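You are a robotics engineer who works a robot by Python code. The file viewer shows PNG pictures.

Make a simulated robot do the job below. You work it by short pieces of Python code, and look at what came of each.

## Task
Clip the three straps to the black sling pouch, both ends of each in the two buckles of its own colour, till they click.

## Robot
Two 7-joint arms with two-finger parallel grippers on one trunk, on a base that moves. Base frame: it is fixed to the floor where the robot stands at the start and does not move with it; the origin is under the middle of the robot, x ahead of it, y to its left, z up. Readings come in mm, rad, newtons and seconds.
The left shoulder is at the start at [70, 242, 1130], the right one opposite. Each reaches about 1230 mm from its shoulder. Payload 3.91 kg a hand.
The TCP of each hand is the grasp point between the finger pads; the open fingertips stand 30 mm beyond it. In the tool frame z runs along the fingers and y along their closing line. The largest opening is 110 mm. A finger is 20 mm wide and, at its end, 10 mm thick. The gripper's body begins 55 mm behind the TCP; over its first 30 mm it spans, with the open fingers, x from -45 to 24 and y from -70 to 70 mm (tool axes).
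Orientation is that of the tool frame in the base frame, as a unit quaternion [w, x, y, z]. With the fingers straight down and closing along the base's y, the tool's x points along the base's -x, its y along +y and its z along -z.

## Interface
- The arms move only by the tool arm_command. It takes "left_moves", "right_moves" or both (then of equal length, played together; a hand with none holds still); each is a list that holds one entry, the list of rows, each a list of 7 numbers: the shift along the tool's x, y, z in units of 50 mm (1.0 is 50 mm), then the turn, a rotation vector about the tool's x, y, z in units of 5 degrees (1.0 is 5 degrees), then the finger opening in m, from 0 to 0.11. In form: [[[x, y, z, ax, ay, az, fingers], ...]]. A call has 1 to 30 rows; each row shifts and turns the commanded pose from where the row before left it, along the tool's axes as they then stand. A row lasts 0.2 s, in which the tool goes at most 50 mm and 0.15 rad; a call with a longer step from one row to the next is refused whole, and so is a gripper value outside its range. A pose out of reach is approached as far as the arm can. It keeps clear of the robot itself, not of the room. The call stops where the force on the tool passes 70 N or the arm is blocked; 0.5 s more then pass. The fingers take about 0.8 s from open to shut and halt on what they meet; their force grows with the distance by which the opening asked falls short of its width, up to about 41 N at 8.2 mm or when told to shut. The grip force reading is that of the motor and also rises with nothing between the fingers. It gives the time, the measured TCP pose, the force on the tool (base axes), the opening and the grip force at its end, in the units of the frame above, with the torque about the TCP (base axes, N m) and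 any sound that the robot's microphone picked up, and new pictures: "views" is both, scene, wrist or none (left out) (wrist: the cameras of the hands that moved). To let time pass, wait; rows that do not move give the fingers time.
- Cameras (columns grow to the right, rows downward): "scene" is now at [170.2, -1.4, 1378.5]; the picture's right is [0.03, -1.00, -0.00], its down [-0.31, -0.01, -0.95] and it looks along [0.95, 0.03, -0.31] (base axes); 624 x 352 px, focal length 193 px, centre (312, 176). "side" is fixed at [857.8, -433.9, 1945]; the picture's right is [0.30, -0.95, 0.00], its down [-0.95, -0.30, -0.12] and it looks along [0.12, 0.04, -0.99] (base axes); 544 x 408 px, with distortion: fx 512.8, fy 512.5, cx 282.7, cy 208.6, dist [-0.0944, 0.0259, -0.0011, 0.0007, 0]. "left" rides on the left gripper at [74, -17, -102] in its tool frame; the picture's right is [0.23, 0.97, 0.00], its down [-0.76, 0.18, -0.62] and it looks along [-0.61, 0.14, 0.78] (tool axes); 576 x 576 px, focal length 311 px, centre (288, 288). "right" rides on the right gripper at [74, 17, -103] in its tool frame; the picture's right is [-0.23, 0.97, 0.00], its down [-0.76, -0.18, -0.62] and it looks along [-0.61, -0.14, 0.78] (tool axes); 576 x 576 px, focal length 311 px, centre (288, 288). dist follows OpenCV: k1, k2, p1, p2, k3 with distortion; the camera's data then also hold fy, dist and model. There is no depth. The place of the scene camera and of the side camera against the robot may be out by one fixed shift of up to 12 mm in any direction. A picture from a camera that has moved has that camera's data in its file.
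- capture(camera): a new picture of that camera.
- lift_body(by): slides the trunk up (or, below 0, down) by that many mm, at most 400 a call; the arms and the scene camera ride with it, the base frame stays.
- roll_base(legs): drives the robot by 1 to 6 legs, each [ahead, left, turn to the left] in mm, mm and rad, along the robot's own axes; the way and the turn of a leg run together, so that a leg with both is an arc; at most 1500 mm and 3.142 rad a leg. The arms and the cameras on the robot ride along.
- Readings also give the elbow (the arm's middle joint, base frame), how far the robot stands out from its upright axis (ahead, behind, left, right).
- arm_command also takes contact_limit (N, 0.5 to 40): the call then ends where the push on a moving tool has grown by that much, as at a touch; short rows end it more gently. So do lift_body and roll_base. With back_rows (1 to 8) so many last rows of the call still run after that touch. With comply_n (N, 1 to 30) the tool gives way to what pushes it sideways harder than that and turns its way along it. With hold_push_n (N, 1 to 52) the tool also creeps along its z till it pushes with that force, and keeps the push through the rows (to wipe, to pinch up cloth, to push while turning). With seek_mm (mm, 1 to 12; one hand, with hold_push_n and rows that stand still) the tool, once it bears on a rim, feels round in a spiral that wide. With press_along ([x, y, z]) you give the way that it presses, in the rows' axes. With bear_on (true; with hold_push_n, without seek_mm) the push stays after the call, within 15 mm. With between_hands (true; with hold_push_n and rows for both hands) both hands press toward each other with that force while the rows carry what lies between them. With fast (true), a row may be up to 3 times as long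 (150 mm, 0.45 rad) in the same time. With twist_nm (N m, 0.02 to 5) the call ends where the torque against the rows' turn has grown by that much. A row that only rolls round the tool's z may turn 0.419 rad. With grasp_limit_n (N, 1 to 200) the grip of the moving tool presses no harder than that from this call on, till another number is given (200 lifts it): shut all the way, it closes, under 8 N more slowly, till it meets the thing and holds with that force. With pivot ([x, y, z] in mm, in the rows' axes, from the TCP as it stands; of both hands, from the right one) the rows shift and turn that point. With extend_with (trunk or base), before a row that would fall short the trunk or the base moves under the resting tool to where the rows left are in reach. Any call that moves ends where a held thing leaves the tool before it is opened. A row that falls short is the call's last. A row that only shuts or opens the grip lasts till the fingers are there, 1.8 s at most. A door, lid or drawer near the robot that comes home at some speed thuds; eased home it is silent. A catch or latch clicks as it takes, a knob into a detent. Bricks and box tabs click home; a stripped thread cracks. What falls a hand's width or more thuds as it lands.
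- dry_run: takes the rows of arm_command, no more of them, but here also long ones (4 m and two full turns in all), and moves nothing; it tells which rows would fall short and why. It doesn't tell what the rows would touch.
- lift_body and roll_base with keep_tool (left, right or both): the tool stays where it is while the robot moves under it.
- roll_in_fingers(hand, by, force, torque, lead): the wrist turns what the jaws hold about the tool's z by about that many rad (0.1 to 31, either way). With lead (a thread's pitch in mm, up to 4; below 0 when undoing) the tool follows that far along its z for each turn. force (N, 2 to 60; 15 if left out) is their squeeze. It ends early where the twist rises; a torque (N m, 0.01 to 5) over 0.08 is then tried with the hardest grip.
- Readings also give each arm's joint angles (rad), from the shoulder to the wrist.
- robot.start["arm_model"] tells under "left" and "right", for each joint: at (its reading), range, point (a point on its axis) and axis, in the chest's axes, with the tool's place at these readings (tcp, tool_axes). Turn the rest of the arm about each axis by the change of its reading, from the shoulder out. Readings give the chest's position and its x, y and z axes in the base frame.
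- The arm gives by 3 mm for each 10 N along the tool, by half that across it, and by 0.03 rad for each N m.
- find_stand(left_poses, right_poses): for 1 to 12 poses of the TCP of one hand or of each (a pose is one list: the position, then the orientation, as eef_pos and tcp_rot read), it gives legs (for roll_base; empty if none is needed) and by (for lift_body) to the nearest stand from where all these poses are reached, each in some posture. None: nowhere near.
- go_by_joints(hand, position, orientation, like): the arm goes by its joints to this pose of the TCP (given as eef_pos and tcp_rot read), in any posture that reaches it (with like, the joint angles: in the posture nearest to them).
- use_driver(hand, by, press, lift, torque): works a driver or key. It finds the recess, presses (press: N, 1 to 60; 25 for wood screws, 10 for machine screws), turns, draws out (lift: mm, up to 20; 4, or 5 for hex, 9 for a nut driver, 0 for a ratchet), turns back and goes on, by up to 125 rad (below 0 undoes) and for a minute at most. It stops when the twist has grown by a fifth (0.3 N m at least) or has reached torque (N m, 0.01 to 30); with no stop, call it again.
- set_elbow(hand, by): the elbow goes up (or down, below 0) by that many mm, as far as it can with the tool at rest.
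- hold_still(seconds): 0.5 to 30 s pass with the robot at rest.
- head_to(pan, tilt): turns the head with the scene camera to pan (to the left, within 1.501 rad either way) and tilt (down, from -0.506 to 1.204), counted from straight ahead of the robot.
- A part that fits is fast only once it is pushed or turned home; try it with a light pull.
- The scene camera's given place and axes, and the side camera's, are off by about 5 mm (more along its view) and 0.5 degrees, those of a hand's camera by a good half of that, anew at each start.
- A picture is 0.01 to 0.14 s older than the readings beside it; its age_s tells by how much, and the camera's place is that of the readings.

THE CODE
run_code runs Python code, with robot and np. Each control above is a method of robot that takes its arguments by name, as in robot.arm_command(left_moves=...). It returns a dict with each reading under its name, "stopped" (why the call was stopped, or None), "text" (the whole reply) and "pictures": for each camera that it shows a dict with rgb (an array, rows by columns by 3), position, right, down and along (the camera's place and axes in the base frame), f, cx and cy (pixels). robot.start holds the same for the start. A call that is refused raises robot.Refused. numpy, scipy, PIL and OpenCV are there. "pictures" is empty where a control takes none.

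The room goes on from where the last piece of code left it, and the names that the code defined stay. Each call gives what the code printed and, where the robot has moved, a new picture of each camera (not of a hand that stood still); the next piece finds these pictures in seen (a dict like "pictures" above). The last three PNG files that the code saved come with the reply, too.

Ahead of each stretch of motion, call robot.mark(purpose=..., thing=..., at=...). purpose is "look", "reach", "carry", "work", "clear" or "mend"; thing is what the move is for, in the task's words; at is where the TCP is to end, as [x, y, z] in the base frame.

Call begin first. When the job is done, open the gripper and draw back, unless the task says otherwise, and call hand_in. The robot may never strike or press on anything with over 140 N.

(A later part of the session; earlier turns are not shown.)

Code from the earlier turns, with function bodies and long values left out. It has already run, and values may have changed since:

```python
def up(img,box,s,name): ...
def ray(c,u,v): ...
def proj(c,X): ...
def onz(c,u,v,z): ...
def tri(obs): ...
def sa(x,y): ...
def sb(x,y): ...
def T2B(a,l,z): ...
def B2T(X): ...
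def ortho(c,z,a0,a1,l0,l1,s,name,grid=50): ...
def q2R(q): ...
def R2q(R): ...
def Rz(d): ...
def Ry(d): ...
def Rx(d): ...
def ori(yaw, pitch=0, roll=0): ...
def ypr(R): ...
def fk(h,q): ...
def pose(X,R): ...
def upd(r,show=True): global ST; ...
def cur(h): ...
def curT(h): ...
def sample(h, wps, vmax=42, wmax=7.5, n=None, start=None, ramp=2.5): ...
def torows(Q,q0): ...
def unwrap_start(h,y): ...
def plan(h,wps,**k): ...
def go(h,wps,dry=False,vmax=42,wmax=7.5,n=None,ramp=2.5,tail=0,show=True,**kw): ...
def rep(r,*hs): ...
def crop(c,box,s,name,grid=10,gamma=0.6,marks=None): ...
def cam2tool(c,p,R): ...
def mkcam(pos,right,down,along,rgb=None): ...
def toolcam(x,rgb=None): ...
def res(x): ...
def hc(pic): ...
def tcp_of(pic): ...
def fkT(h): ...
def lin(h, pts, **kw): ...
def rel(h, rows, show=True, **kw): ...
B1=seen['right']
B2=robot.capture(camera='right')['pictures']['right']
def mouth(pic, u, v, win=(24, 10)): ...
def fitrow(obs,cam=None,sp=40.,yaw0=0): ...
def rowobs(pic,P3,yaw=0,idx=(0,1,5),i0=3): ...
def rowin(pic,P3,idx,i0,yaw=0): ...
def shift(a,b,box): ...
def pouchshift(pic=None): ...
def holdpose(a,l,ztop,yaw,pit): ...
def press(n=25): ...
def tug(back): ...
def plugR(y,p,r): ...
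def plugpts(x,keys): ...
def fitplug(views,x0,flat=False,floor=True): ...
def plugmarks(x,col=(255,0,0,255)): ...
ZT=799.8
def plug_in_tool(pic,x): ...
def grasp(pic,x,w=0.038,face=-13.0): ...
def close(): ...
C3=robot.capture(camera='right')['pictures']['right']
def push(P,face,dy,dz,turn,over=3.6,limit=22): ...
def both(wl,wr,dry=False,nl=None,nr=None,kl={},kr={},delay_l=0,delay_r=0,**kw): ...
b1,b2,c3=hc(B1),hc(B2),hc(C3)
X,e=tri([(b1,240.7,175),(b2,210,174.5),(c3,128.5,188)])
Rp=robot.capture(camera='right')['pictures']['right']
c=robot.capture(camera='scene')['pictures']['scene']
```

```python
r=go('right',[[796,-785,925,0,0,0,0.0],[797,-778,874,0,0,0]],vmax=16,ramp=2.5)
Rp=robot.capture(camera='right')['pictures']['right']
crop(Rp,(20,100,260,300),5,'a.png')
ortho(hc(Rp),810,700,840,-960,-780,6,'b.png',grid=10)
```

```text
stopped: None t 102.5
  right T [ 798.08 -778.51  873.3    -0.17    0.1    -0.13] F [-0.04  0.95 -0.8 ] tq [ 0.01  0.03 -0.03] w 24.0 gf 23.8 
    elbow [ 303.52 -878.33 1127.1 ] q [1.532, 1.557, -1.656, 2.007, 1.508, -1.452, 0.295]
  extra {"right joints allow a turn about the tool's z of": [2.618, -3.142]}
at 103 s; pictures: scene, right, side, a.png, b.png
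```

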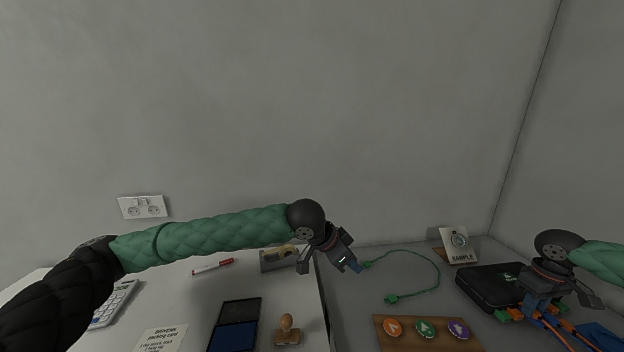

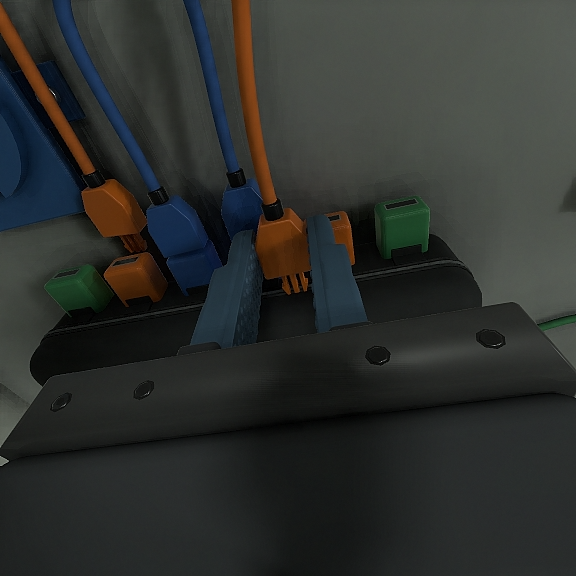

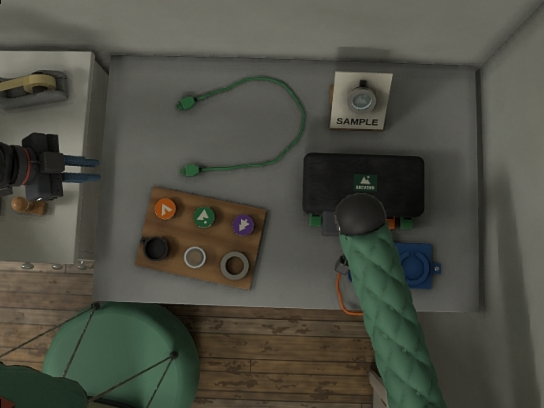

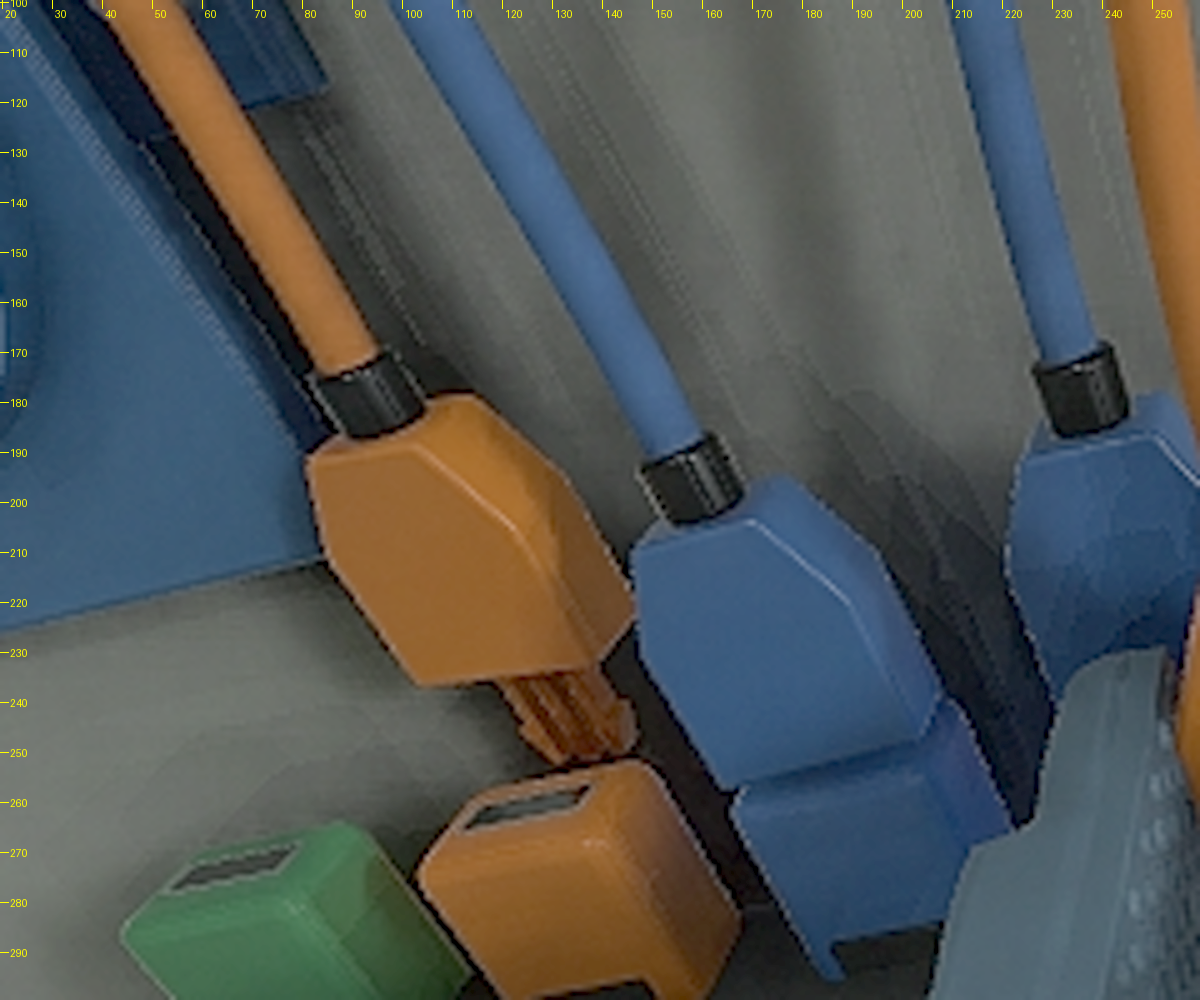

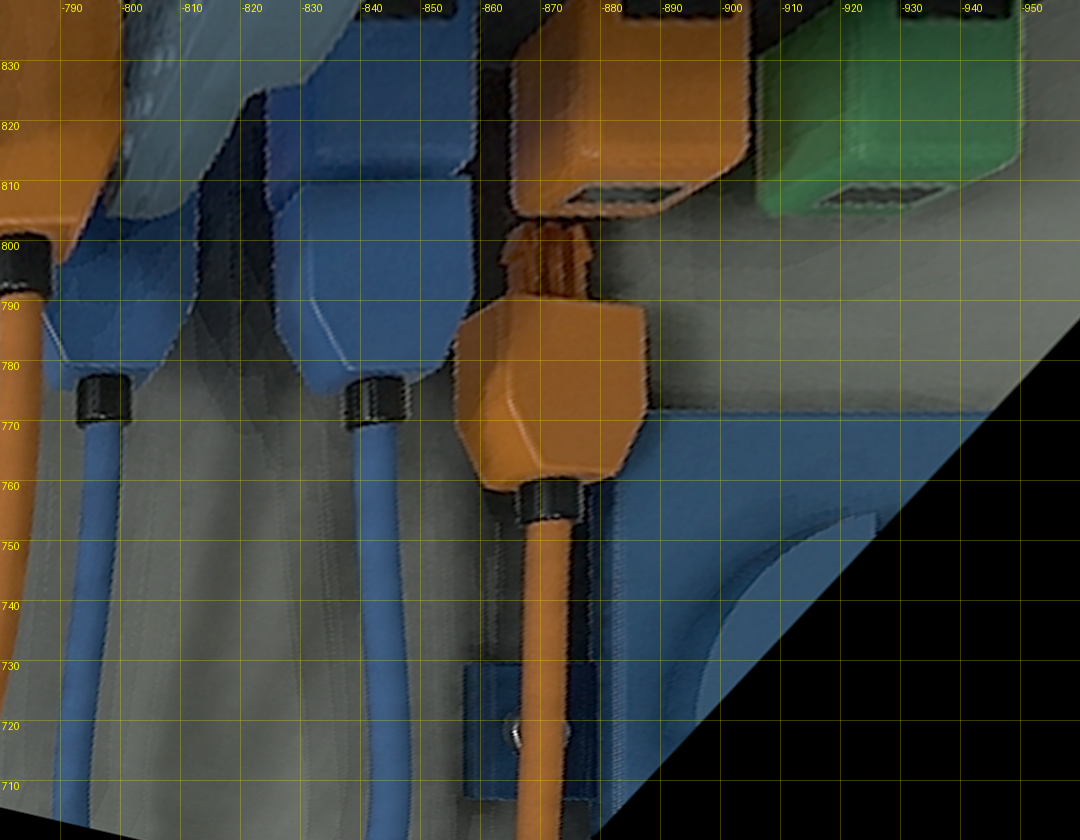

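```python
HOLD=[927,-795.5,906,-90,45,0,0.016]
wl=[[915,-540,985,-87,44,0,0.016],[927,-755,935,-90,45,0,0.016],HOLD]
wr=[[778,-762,869,0,0,0,0.0],[769.5,-756.2,856,0,0,0],[769.5,-755.7,844.5,0,0,0]]
both(wl,wr,dry=True,kl=dict(vmax=38),kr=dict(vmax=10,ramp=2))
r=both(wl,wr,kl=dict(vmax=38),kr=dict(vmax=10,ramp=2))
def hold():
    robot.mark(purpose='work',thing='sling pouch, hold it down',at=list(T2B(HOLD[0],HOLD[1],897)))
    t=curT('left')
    r=lin('left',[[HOLD[0],HOLD[1],z,-90,45,0,0.016] for z in np.arange(t[2]-3,885,-2.5)],contact_limit=3)
    if r['stopped']: r=press(25)
    return r
r=hold()
O3=robot.capture(camera='right')['pictures']['right']
crop(O3,(235,225,385,325),8,'a.png')
```

```text
rows 17 8
every row is in reach
rows 17 8
stopped: None t 106.4
  left T [ 925.48 -796.17  906.2   -89.92   45.01   -0.34] F [ 0.26 -0.91  1.4 ] tq [ 0.03 -0.01  0.01] w 16.6 gf 0.1 
    elbow [ 862.   -158.18 1009.9 ] q [1.307, -0.36, -1.391, 1.044, 1.262, -0.885, -0.063]
  right T [ 769.75 -755.22  845.8     0.3     0.08   -0.24] F [ 0.18  0.26 -0.1 ] tq [-0.01 -0.01 -0.01] w 24.0 gf 23.8 
    elbow [ 289.06 -879.85 1125.1 ] q [1.491, 1.592, -1.67, 2.089, 1.47, -1.41, 0.339]
  extra {"left joints allow a turn about the tool's z of": [2.793, -3.142], "right joints allow a turn about the tool's z of": [2.618, -3.316]}
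stopped: stopped in row 5 (left hand): the force on the tool changed by as much as was asked; the commanded pose now lies on the row's line, as far along as the tool got t 107.9
  left T [ 927.84 -794.45  898.5   -90.23   45.02    0.24] F [-0.71 -1.05  0.2 ] tq [ 0.01 -0.01  0.  ] w 16.6 gf 0.1 
    elbow [ 863.72 -154.3  1008.  ] q [1.299, -0.354, -1.396, 1.049, 1.25, -0.876, -0.065]
  extra {"left joints allow a turn about the tool's z of": [2.967, -3.142], 'stopped in row 5 (left hand)': "the force on the tool changed by as much as was asked; the commanded pose now lies on the row's line, as far along as the tool got"}
stopped: None t 108.9
  left T [ 926.05 -795.29  899.3   -90.5    45.81    0.33] F [ 0.68 -1.65 25.8 ] tq [-0.44  0.06 -0.02] w 16.6 gf 0.0 
    elbow [ 861.61 -155.89 1003.6 ] q [1.29, -0.354, -1.393, 1.047, 1.246, -0.862, -0.072]
  extra {"left joints allow a turn about the tool's z of": [2.793, -3.142]}
.793, -3.142]
trunk travel left (down, up): [-577.0, 363.0]
robot x, y, heading: [331.0, 3.5, 0.116]
stands out: [765.0, 270.0, 324.0, 871.0]
chest position: [337.6, -4.3, 1131.9]
chest axes: [[0.9934, 0.1144, -0.0057], [-0.1144, 0.9934, 0.0056], [0.0063, -0.005, 1.0]]
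head pan, tilt: [0.026, 0.307]
at 109 s; pictures: scene, right, left, side, a.png
```

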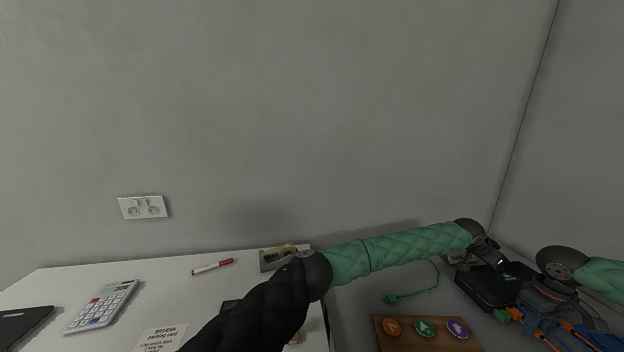

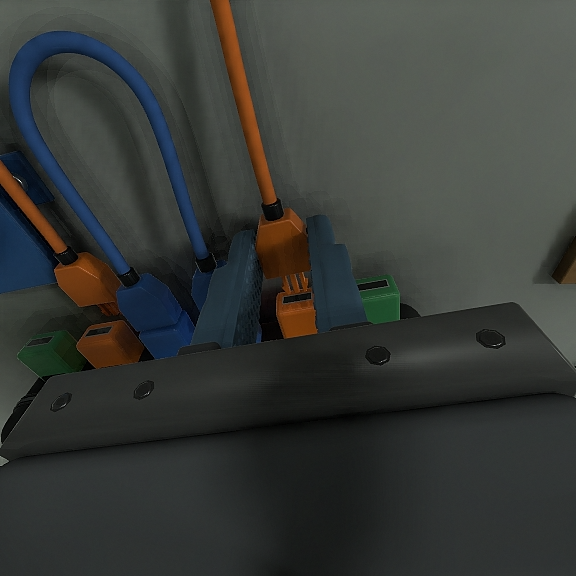

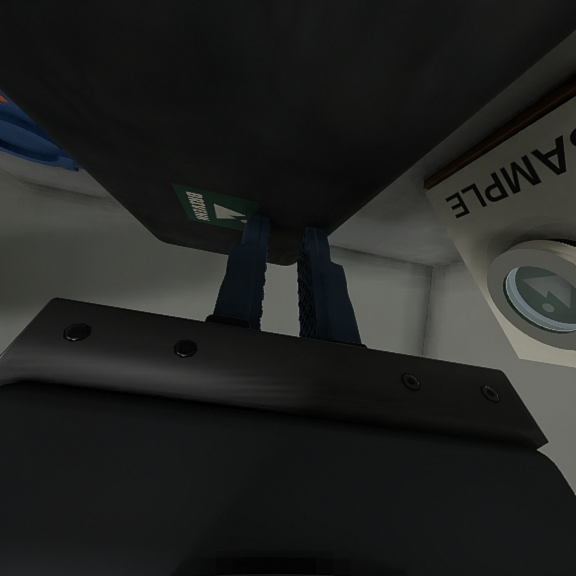

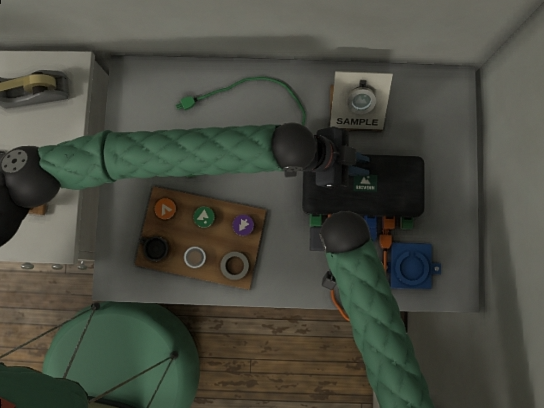

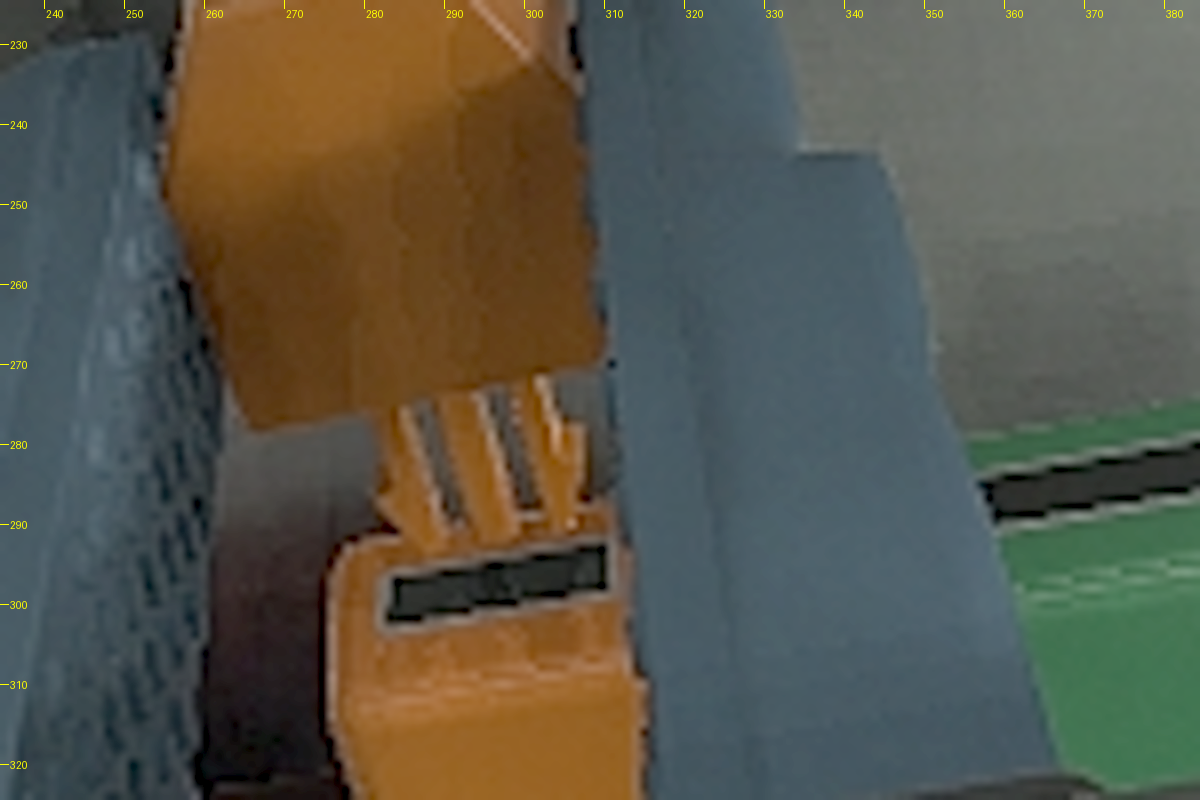

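```python
P3,ang=rowin(O3,[-33,-0.5,24],(1,4,5),1)
assert abs(P3[1])<2.5 and abs(P3[2]-23.5)<2.5
robot.mark(purpose='work',thing='orange strap, first end into the left orange buckle',at=list(T2B(790.5,-755.5,845)))
turn=ang[0]+0.5
dy=P3[1]+(-P3[0])*np.radians(turn)-0.25
r=push(P3,-11.6,dy,P3[2]-23.7,turn)
O4=robot.capture(camera='right')['pictures']['right']
P4,ang=rowin(O4,[-12.4,0,23.7],(4,5),1)
crop(O4,(235,225,385,325),6,'a.png')
if r.get('heard')=='snap':
    F=-B2T(r['right_force'])[0]
    r=tug((F+8)*0.29)
    O5=robot.capture(camera='right')['pictures']['right']
    P5,ang=rowin(O5,[-12.4,0,23.7],(4,5),1)
    crop(O5,(0,180,170,350),7,'b.png')
```

```text
mouth 1 in tool [-32.85   0.12  24.62] ang [ 1.77 -1.66] res 4.580587418753524 n 3
stopped: None t 111.9
  right T [ 791.14 -755.66  845.5    -2.02   -0.14   -0.21] F [-12.99  -0.38   5.  ] tq [-0.05  0.16  0.02] w 24.0 gf 24.2 
    elbow [ 309.73 -880.6  1122.1 ] q [1.48, 1.546, -1.66, 2.044, 1.478, -1.415, 0.38]
  extra {"right joints allow a turn about the tool's z of": [2.618, -3.316], 'heard': 'snap'}
left F [ 0.55 -0.26 25.8 ]
skip 5 OpenCV(4.12.0) /io/opencv/modules/imgproc/src/resize.cpp:4208: error: (-215:Assertion failed) !ssize.empty() in function 'resize'

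mouth 1 in tool [-14.99   7.42  20.85] ang [0. 0.] res 3.6268306757847313e-07 n 1
stopped: None t 113.2
  right T [ 790.78 -755.46  845.3    -2.13    0.43   -0.28] F [ 6.19 -5.29  0.8 ] tq [-0.13 -0.16 -0.1 ] w 24.0 gf 23.8 
    elbow [ 305.22 -879.64 1124.4 ] q [1.478, 1.555, -1.656, 2.054, 1.47, -1.405, 0.386]
  extra {"right joints allow a turn about the tool's z of": [2.618, -3.316]}
skip 5 OpenCV(4.12.0) /io/opencv/modules/imgproc/src/resize.cpp:4208: error: (-215:Assertion failed) !ssize.empty() in function 'resize'

mouth 1 in tool [-14.95   7.14  20.72] ang [0. 0.] res 4.109613200853346e-07 n 1
at 113 s; pictures: scene, right, side, a.png, b.png
```

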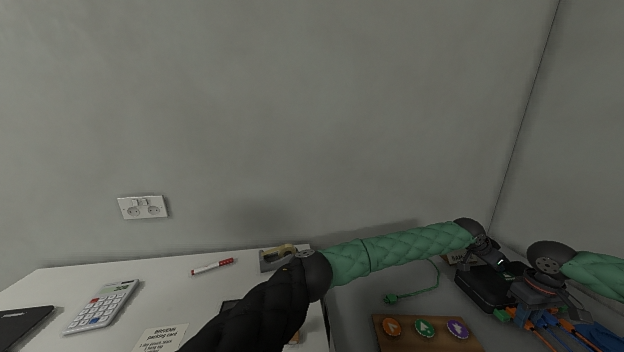

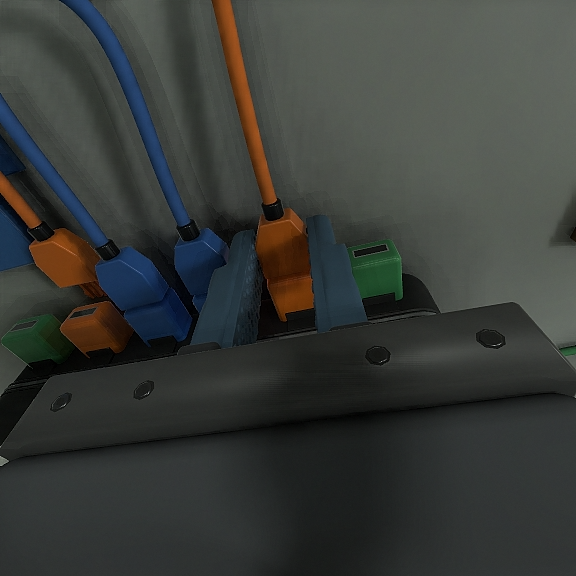

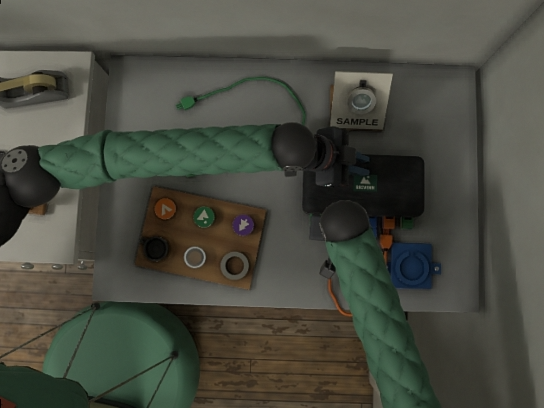

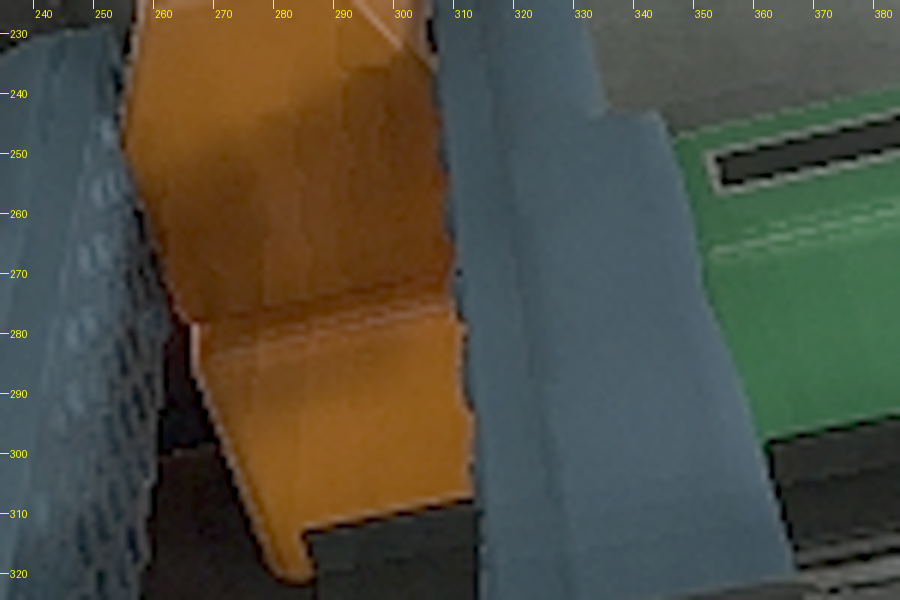

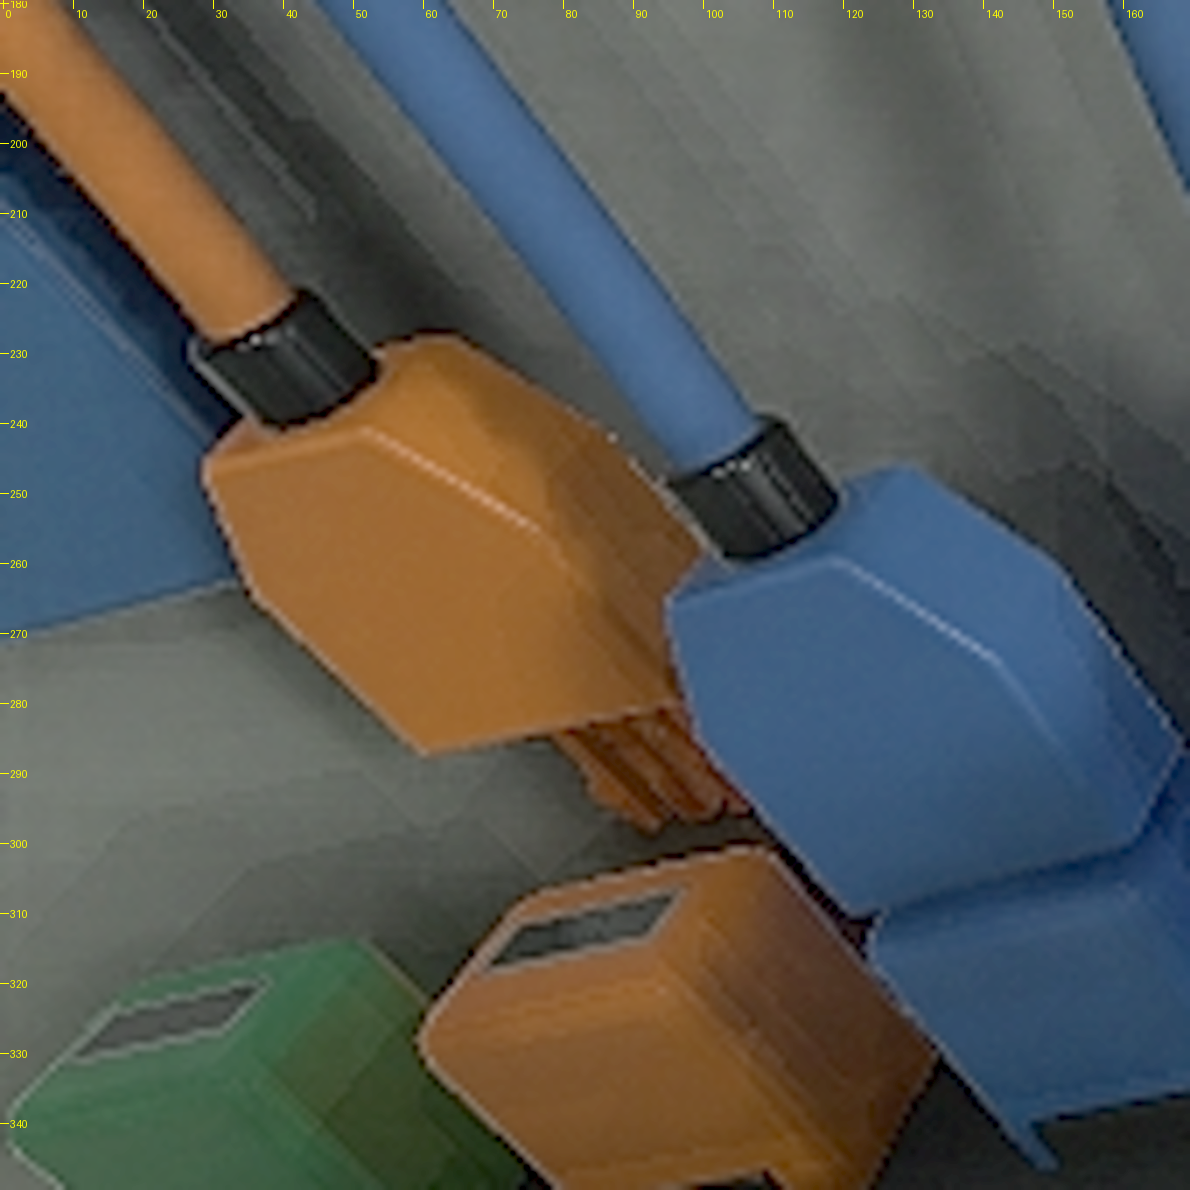

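```python
o5=hc(O5)
ob=dict(RR=(28.7,246),RL=(52,241.3),SR=(35.5,264.5),SL=(76.5,255.5),FR=(60.3,287.3),RLb=(64,227.5),SLb=(87,242))
ob2=dict(RR=(80.8,191.5),RL=(102.5,189),SR=(85,214.5),SL=(122.5,205),FR=(103.5,236.5),FL=(139,233),RLb=(114,178.5),SLb=(133,195),FLb=(147,221))
x=fitplug([(hc(Rp),ob2)],[789,-872,807,0,0,5])
xo2=fitplug([(o5,ob)],[789,-872,807,0,0,5])
xb=fitplug([(o5,dict(RR=(95,266),RL=(119,259.7),SL=(142,274),FL=(161,299.5),FR=(121,310),RLb=(129.5,246.3),SLb=(151,261),FLb=(168.5,285.5)))],[803,-835,820,0,0,0],floor=False)
obs=[(4,np.array([83,312.3])),(5,np.array([23.5,325.2])),(0,np.array([370.3,250]))]
P,ang,rs=fitrow(obs);p,R=tcp_of(O5);print('mouth4',B2T(p+R@P),ang,rs,ypr(R))
print('plate edge',B2T(onz(o5,31,262.7,806)),B2T(onz(o5,5,269.5,806)))
crop(o5,(0,180,170,350),7,'a.png',marks=plugmarks(xo2)+plugmarks(xb))
```

```text
plug face [ 788.18 -872.44  808.03   -1.12   -3.41    5.51] sd [0.29 0.61 0.83 0.47 0.78 0.82] rms px 0.8787655464984749
plug face [ 787.23 -871.99  806.66   -1.92   -5.17    0.32] sd [0.4  0.99 0.91 0.49 0.77 0.8 ] rms px 0.34915512867224097
plug face [ 800.98 -835.57  820.62    1.88    0.62    0.07] sd [0.47 0.62 0.75 0.52 0.69 0.75] rms px 0.3665396343119658
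mouth4 [ 801.46 -875.02  820.93] [-1.61 -0.06] [-0.13  0.02  0.11 -0.04  0.02  0.02] [-2.    0.49 -0.33]
plate edge [ 771.92 -894.69  806.  ] [ 771.96 -912.4   806.  ]
at 113 s; pictures: a.png
```

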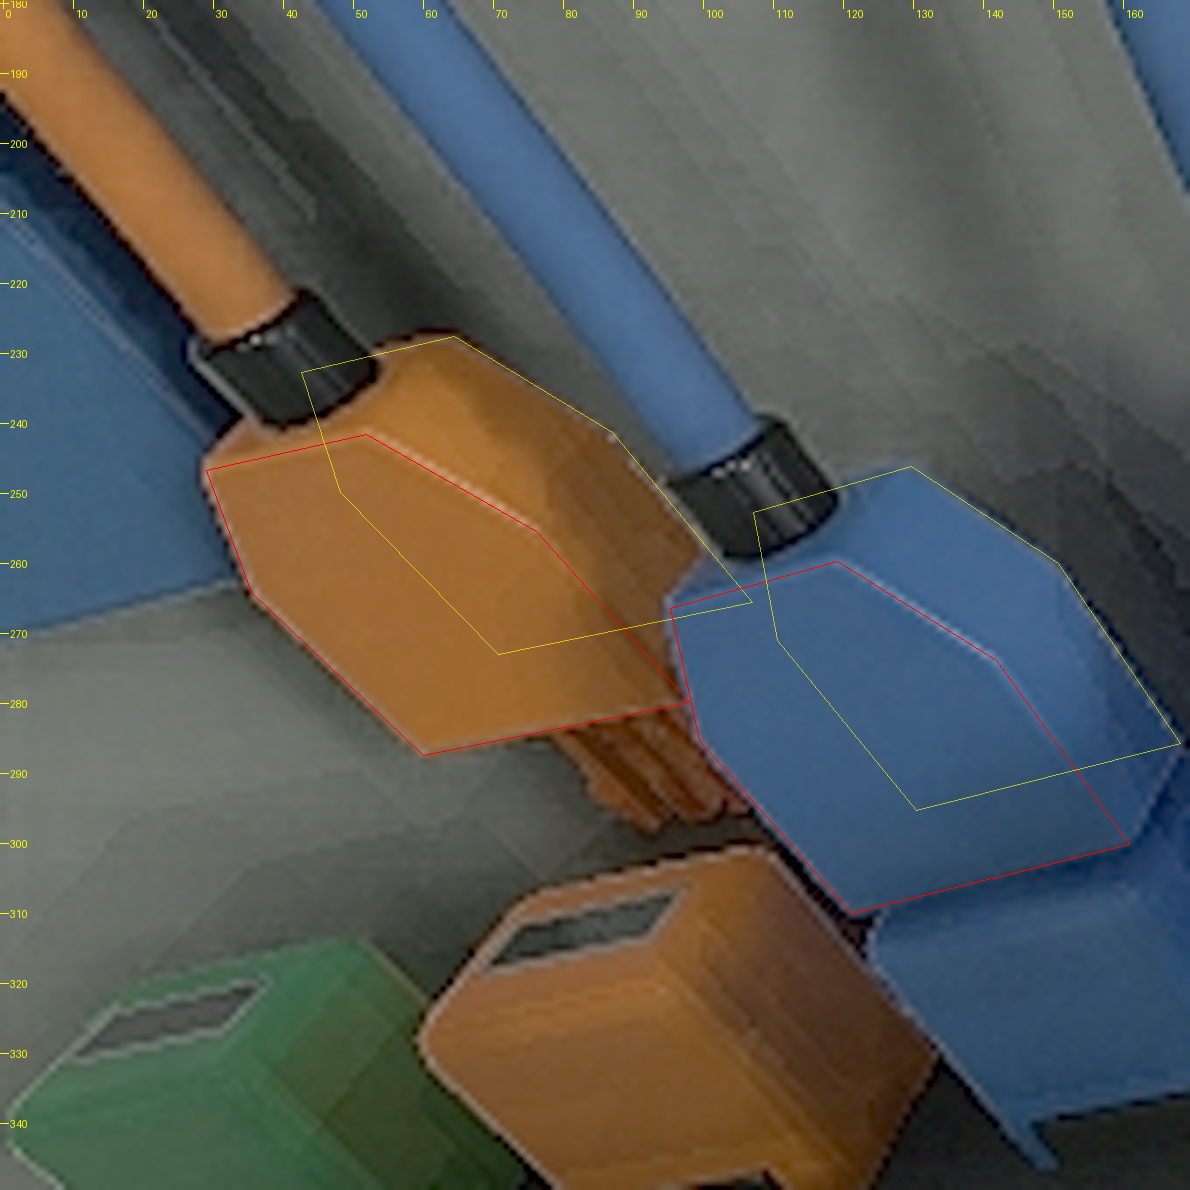

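```python
robot.mark(purpose='reach',thing='orange strap, second end',at=list(T2B(774.5,-871.5,837)))
r=rel('right',[[-1.2,0,0,0,0,0,0.0295],[0,0,0,0,0,0,0.0295]],show=False)
r=go('right',[[788,-756,866,-2,0,0,0.0295],[780,-815,880,-2,-3,0,0.0295],[777,-868,872,-1.5,-5,0,0.0295],[776.5,-871.5,861,-1.5,-5,0,0.0295]],vmax=24,ramp=2,tail=1)
rep(r,'left')
O6=robot.capture(camera='right')['pictures']['right']
crop(hc(O6),(215,170,385,330),7,'a.png',marks=plugmarks(xo2)+plugmarks(xb))
crop(hc(O6),(240,180,330,285),12,'b.png',grid=5)
```

```text
stopped: None t 116.5
  right T [ 776.2  -871.99  859.8    -1.19   -4.73    0.03] F [-0.52 -0.37  0.7 ] tq [-0.04 -0.01 -0.01] w 29.1 gf 0.1 
    elbow [ 288.08 -879.26 1128.1 ] q [1.447, 1.581, -1.588, 1.841, 1.538, -1.511, 0.12]
  extra {"right joints allow a turn about the tool's z of": [2.793, -2.967]}
stopped: None t 116.5
  left T [ 927.05 -795.78  898.1   -90.37   45.98    0.25] F [ 0.23  0.45 24.6 ] tq [-0.36  0.07 -0.04] w 16.6 gf 0.0 
    elbow [ 860.52 -153.5  1001.4 ] q [1.29, -0.353, -1.393, 1.047, 1.248, -0.862, -0.072]
  extra {"right joints allow a turn about the tool's z of": [2.793, -2.967]}
at 117 s; pictures: scene, right, side, a.png, b.png
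```

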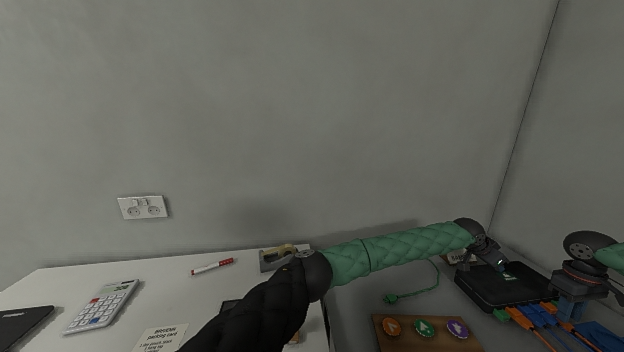

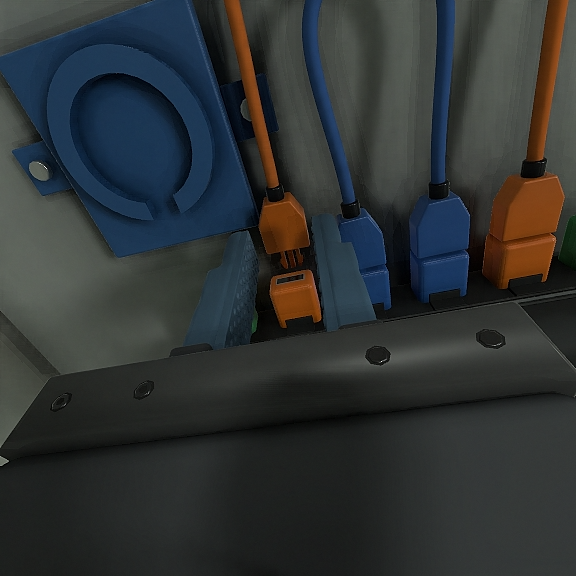

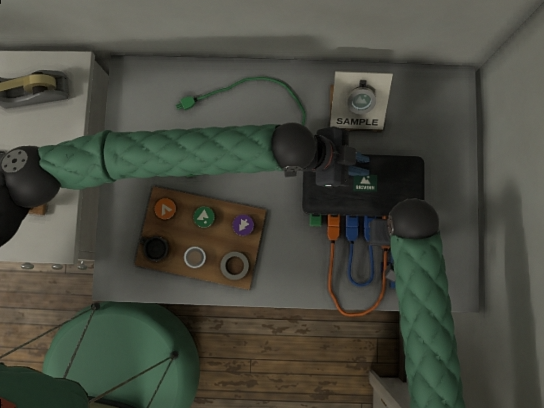

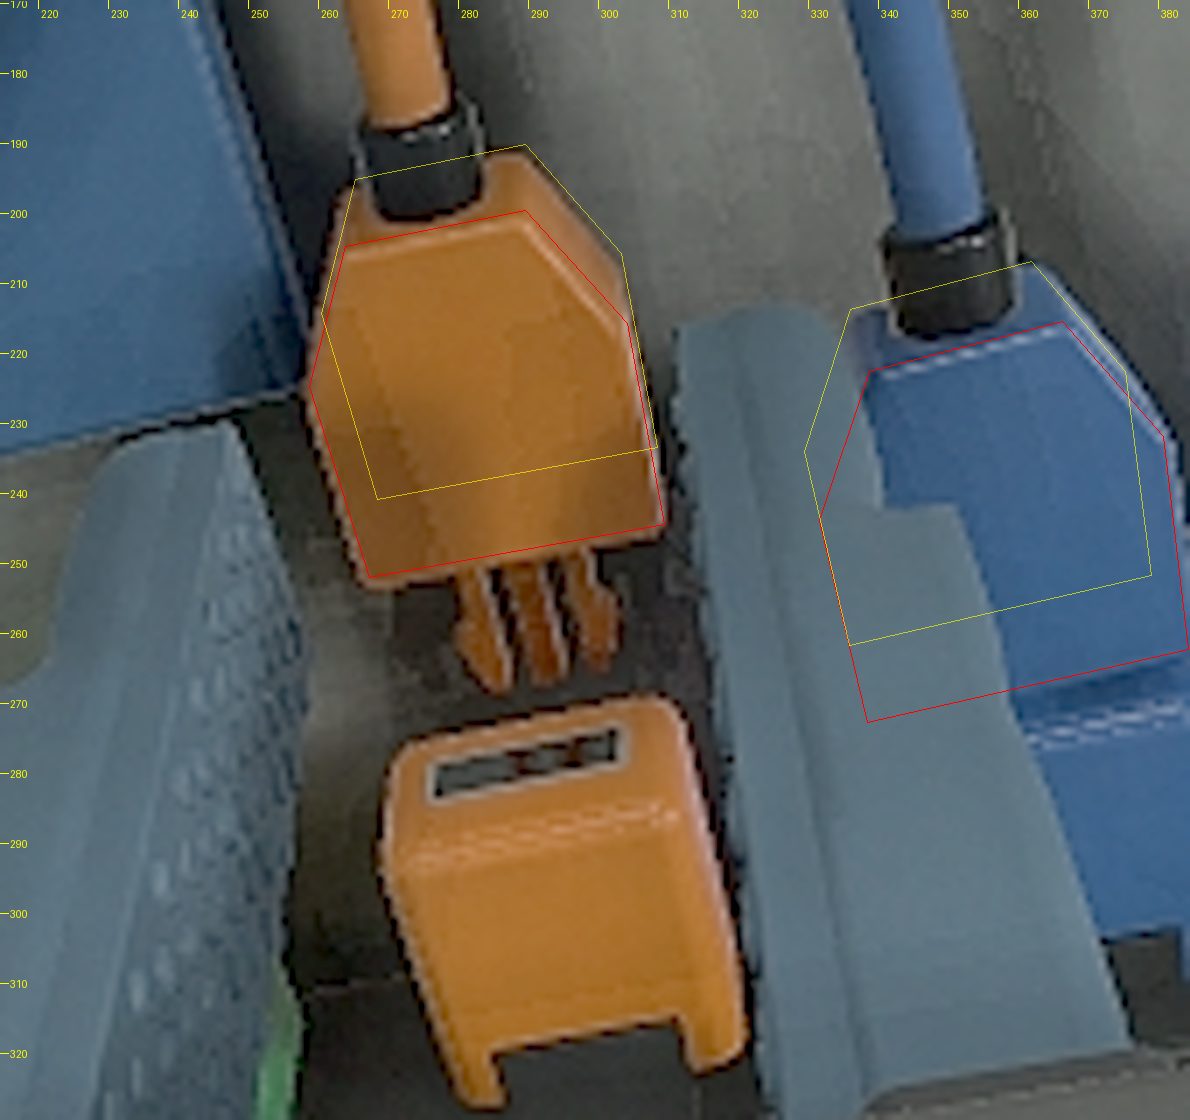

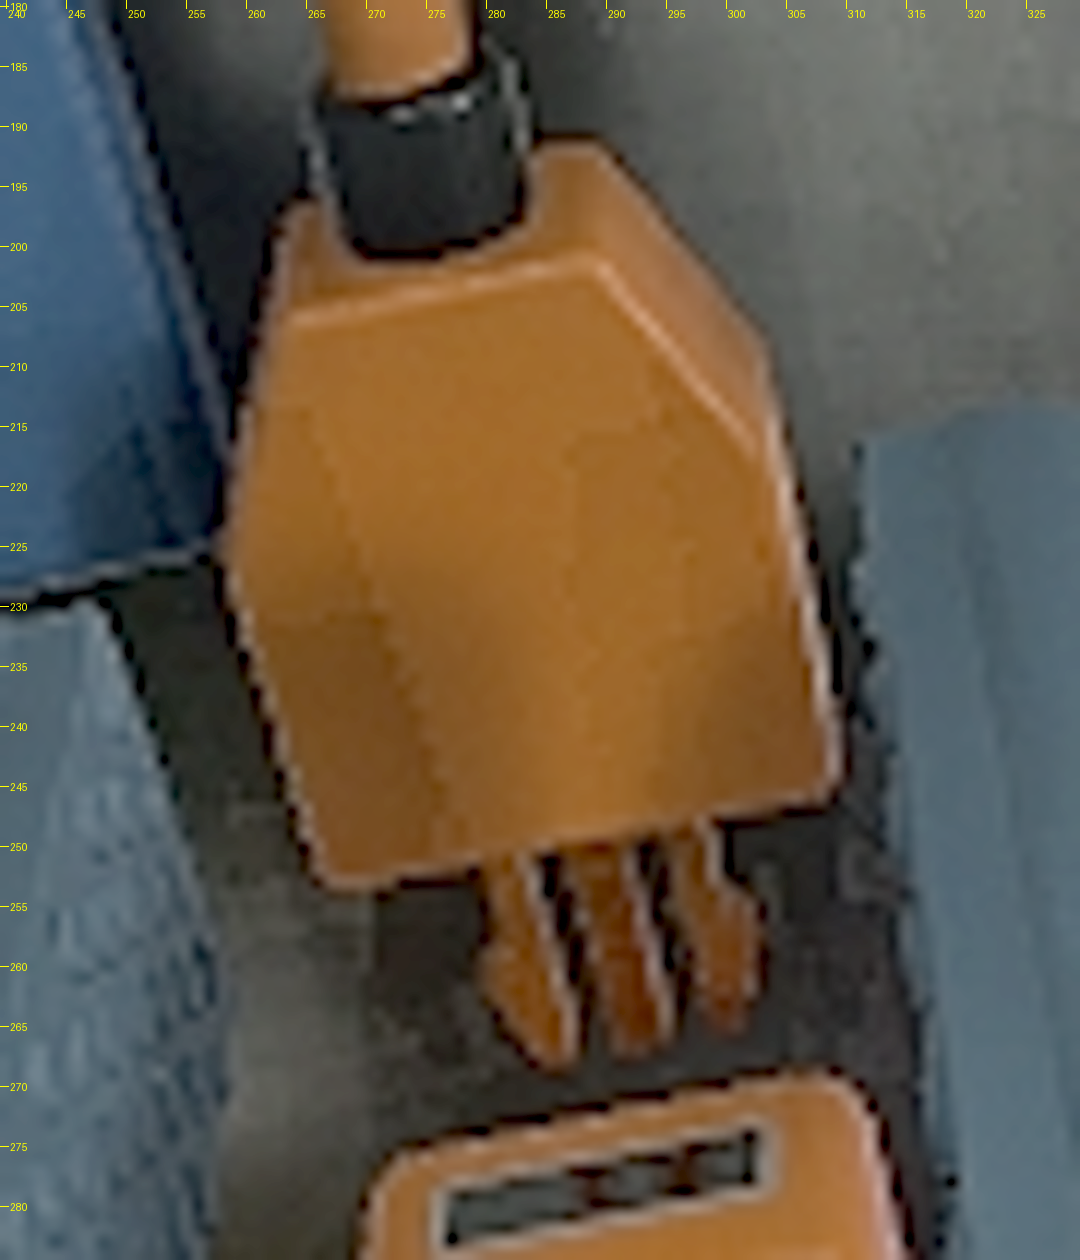

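```python
o6=hc(O6)
ob=dict(RR=(263,206.3),RL=(289,201.2),SR=(258,226),SL=(303.3,218),FR=(266,253.7),FL=(309.5,246.2),RLb=(289.3,191),RRb=(263.3,196.5),SLb=(303,208))
xo2=fitplug([(o6,ob)],xo2)
xb=fitplug([(o6,dict(RL=(366.5,216.7),SL=(381.7,233),RLb=(362,207.3),RR=(338.5,223.7),FL=(385.5,263.5)))],xb,floor=False)
f,d,n=plug_in_tool(O6,xo2);print('orange face',f,'dir',d,'up',n)
p,R=tcp_of(O6);print(B2T(p),ypr(R))
print('blue right side in tool',(plugpts(xb,['FR','SR','RR','SRb'])-p)@R)
print('orange corners in tool',(plugpts(xo2,['FL','SL','FR','SR'])-p)@R)
print('plate corner in tool',R.T@(onz(o6,257.5,224.5,806)-p),B2T(onz(o6,257.5,224.5,806)))
for z in (826,829): print('buckle sides',B2T(onz(o6,268.7,292,z)),B2T(onz(o6,314.3,283,z)))
print('mouth',B2T(onz(o6,289.7,278.6,820.5)))
```

```text
plug face [ 787.35 -872.49  808.28   -2.24   -5.52    0.34] sd [0.34 0.22 0.81 0.48 0.88 0.91] rms px 0.454189749598374
plug face [ 800.09 -835.55  823.44    2.6    -0.2     0.45] sd [0.77 0.39 1.45 0.57 1.17 1.32] rms px 0.1399268313062227
orange face [-14.34  -1.49  50.8 ] dir [-1.   -0.02  0.02] up [-0.02 -0.01 -1.  ]
[ 777.17 -870.87  860.06] [-0.93 -4.61  0.04]
blue right side in tool [[-25.49  23.59  28.68]
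 [ -8.09  22.36  30.02]
 [  2.4   27.27  30.79]
 [ -9.02  22.45  42.19]]
orange corners in tool [[-14.71  10.51  44.62]
 [  2.78  11.06  44.34]
 [-14.16 -13.58  44.79]
 [  3.34 -13.33  44.51]]
plate corner in tool [ -0.21 -15.28  54.22] [ 772.78 -886.04  806.  ]
buckle sides [ 805.19 -887.4   826.  ] [ 805.17 -861.4   826.  ]
buckle sides [ 803.23 -886.62  829.  ] [ 803.21 -861.17  829.  ]
mouth [ 802.65 -874.73  820.5 ]
at 117 s; pictures: none, as the robot has not moved
```

```python
w=0.0295
rows=[[0.7,-3.2,0,0,0,1.1,w],[0,0,3,0,0,0,w],[0,0,3.5,0,0,0,w],[0,0.4,3.5,0,0,0,w],[0,0.2,2,0,0,0,w]]+[[0,0,2,0,0,0,w]]*4+[[0,0,1.4,0,0,0,w]]*8
r=rel('right',rows,contact_limit=3.5)
O7=robot.capture(camera='right')['pictures']['right']
crop(O7,(215,180,385,340),7,'a.png')
```

```text
stopped: stopped in row 14 (right hand): the force on the tool changed by as much as was asked; the commanded pose now lies on the row's line, as far along as the tool got t 119.8
  right T [ 773.3  -874.91  837.6    -2.11   -4.72    0.1 ] F [ 1.14 -0.01  2.7 ] tq [-0.06  0.02  0.  ] w 29.1 gf 0.3 
    elbow [ 292.69 -878.38 1124.1 ] q [1.414, 1.581, -1.599, 1.833, 1.527, -1.47, 0.133]
  extra {"right joints allow a turn about the tool's z of": [2.793, -3.142], 'stopped in row 14 (right hand)': "the force on the tool changed by as much as was asked; the commanded pose now lies on the row's line, as far along as the tool got"}
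at 120 s; pictures: scene, right, side, a.png
```

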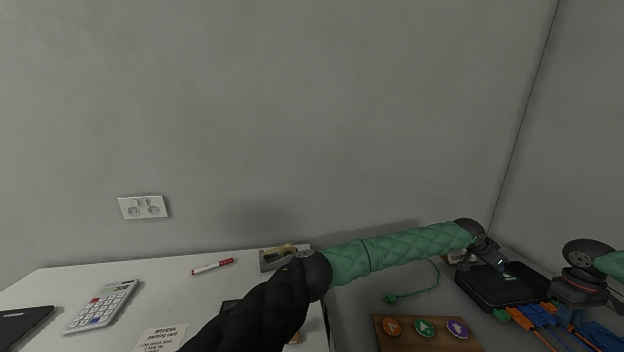

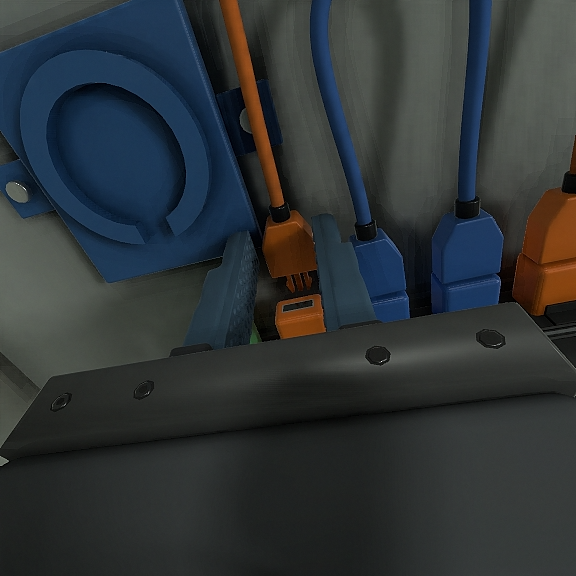

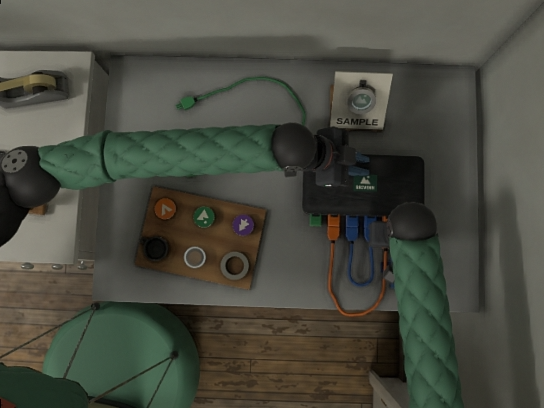

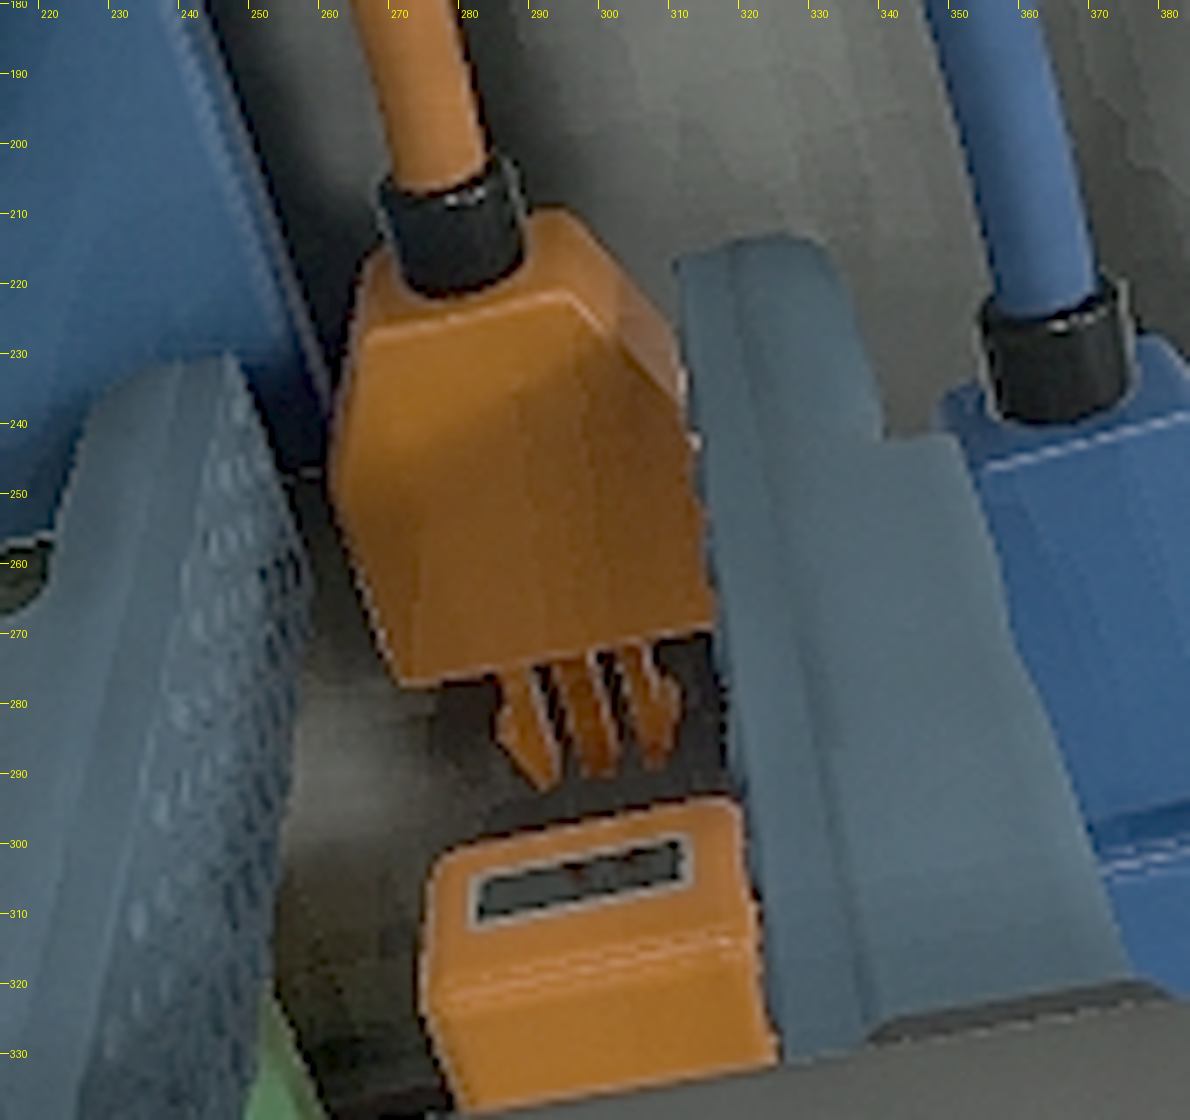

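```python
r=rel('right',[[0,0.6,-0.7,0,0,0,0.026],[0,0.9,0,0,0,0,0.0],[0,0,0,0,0,0,0.0]],grasp_limit_n=25)
O8=robot.capture(camera='right')['pictures']['right']
crop(O8,(240,190,340,325),9,'a.png',grid=5)
```

```text
stopped: None t 120.8
  right T [ 774.45 -873.05  838.9    -2.46   -4.95    0.12] F [ 0.08 -0.44  0.6 ] tq [ 0.03 -0.05 -0.04] w 23.9 gf 23.5 
    elbow [ 292.51 -877.91 1128.2 ] q [1.412, 1.58, -1.597, 1.834, 1.531, -1.473, 0.141]
  extra {"right joints allow a turn about the tool's z of": [2.793, -3.142]}
at 121 s; pictures: scene, right, side, a.png
```

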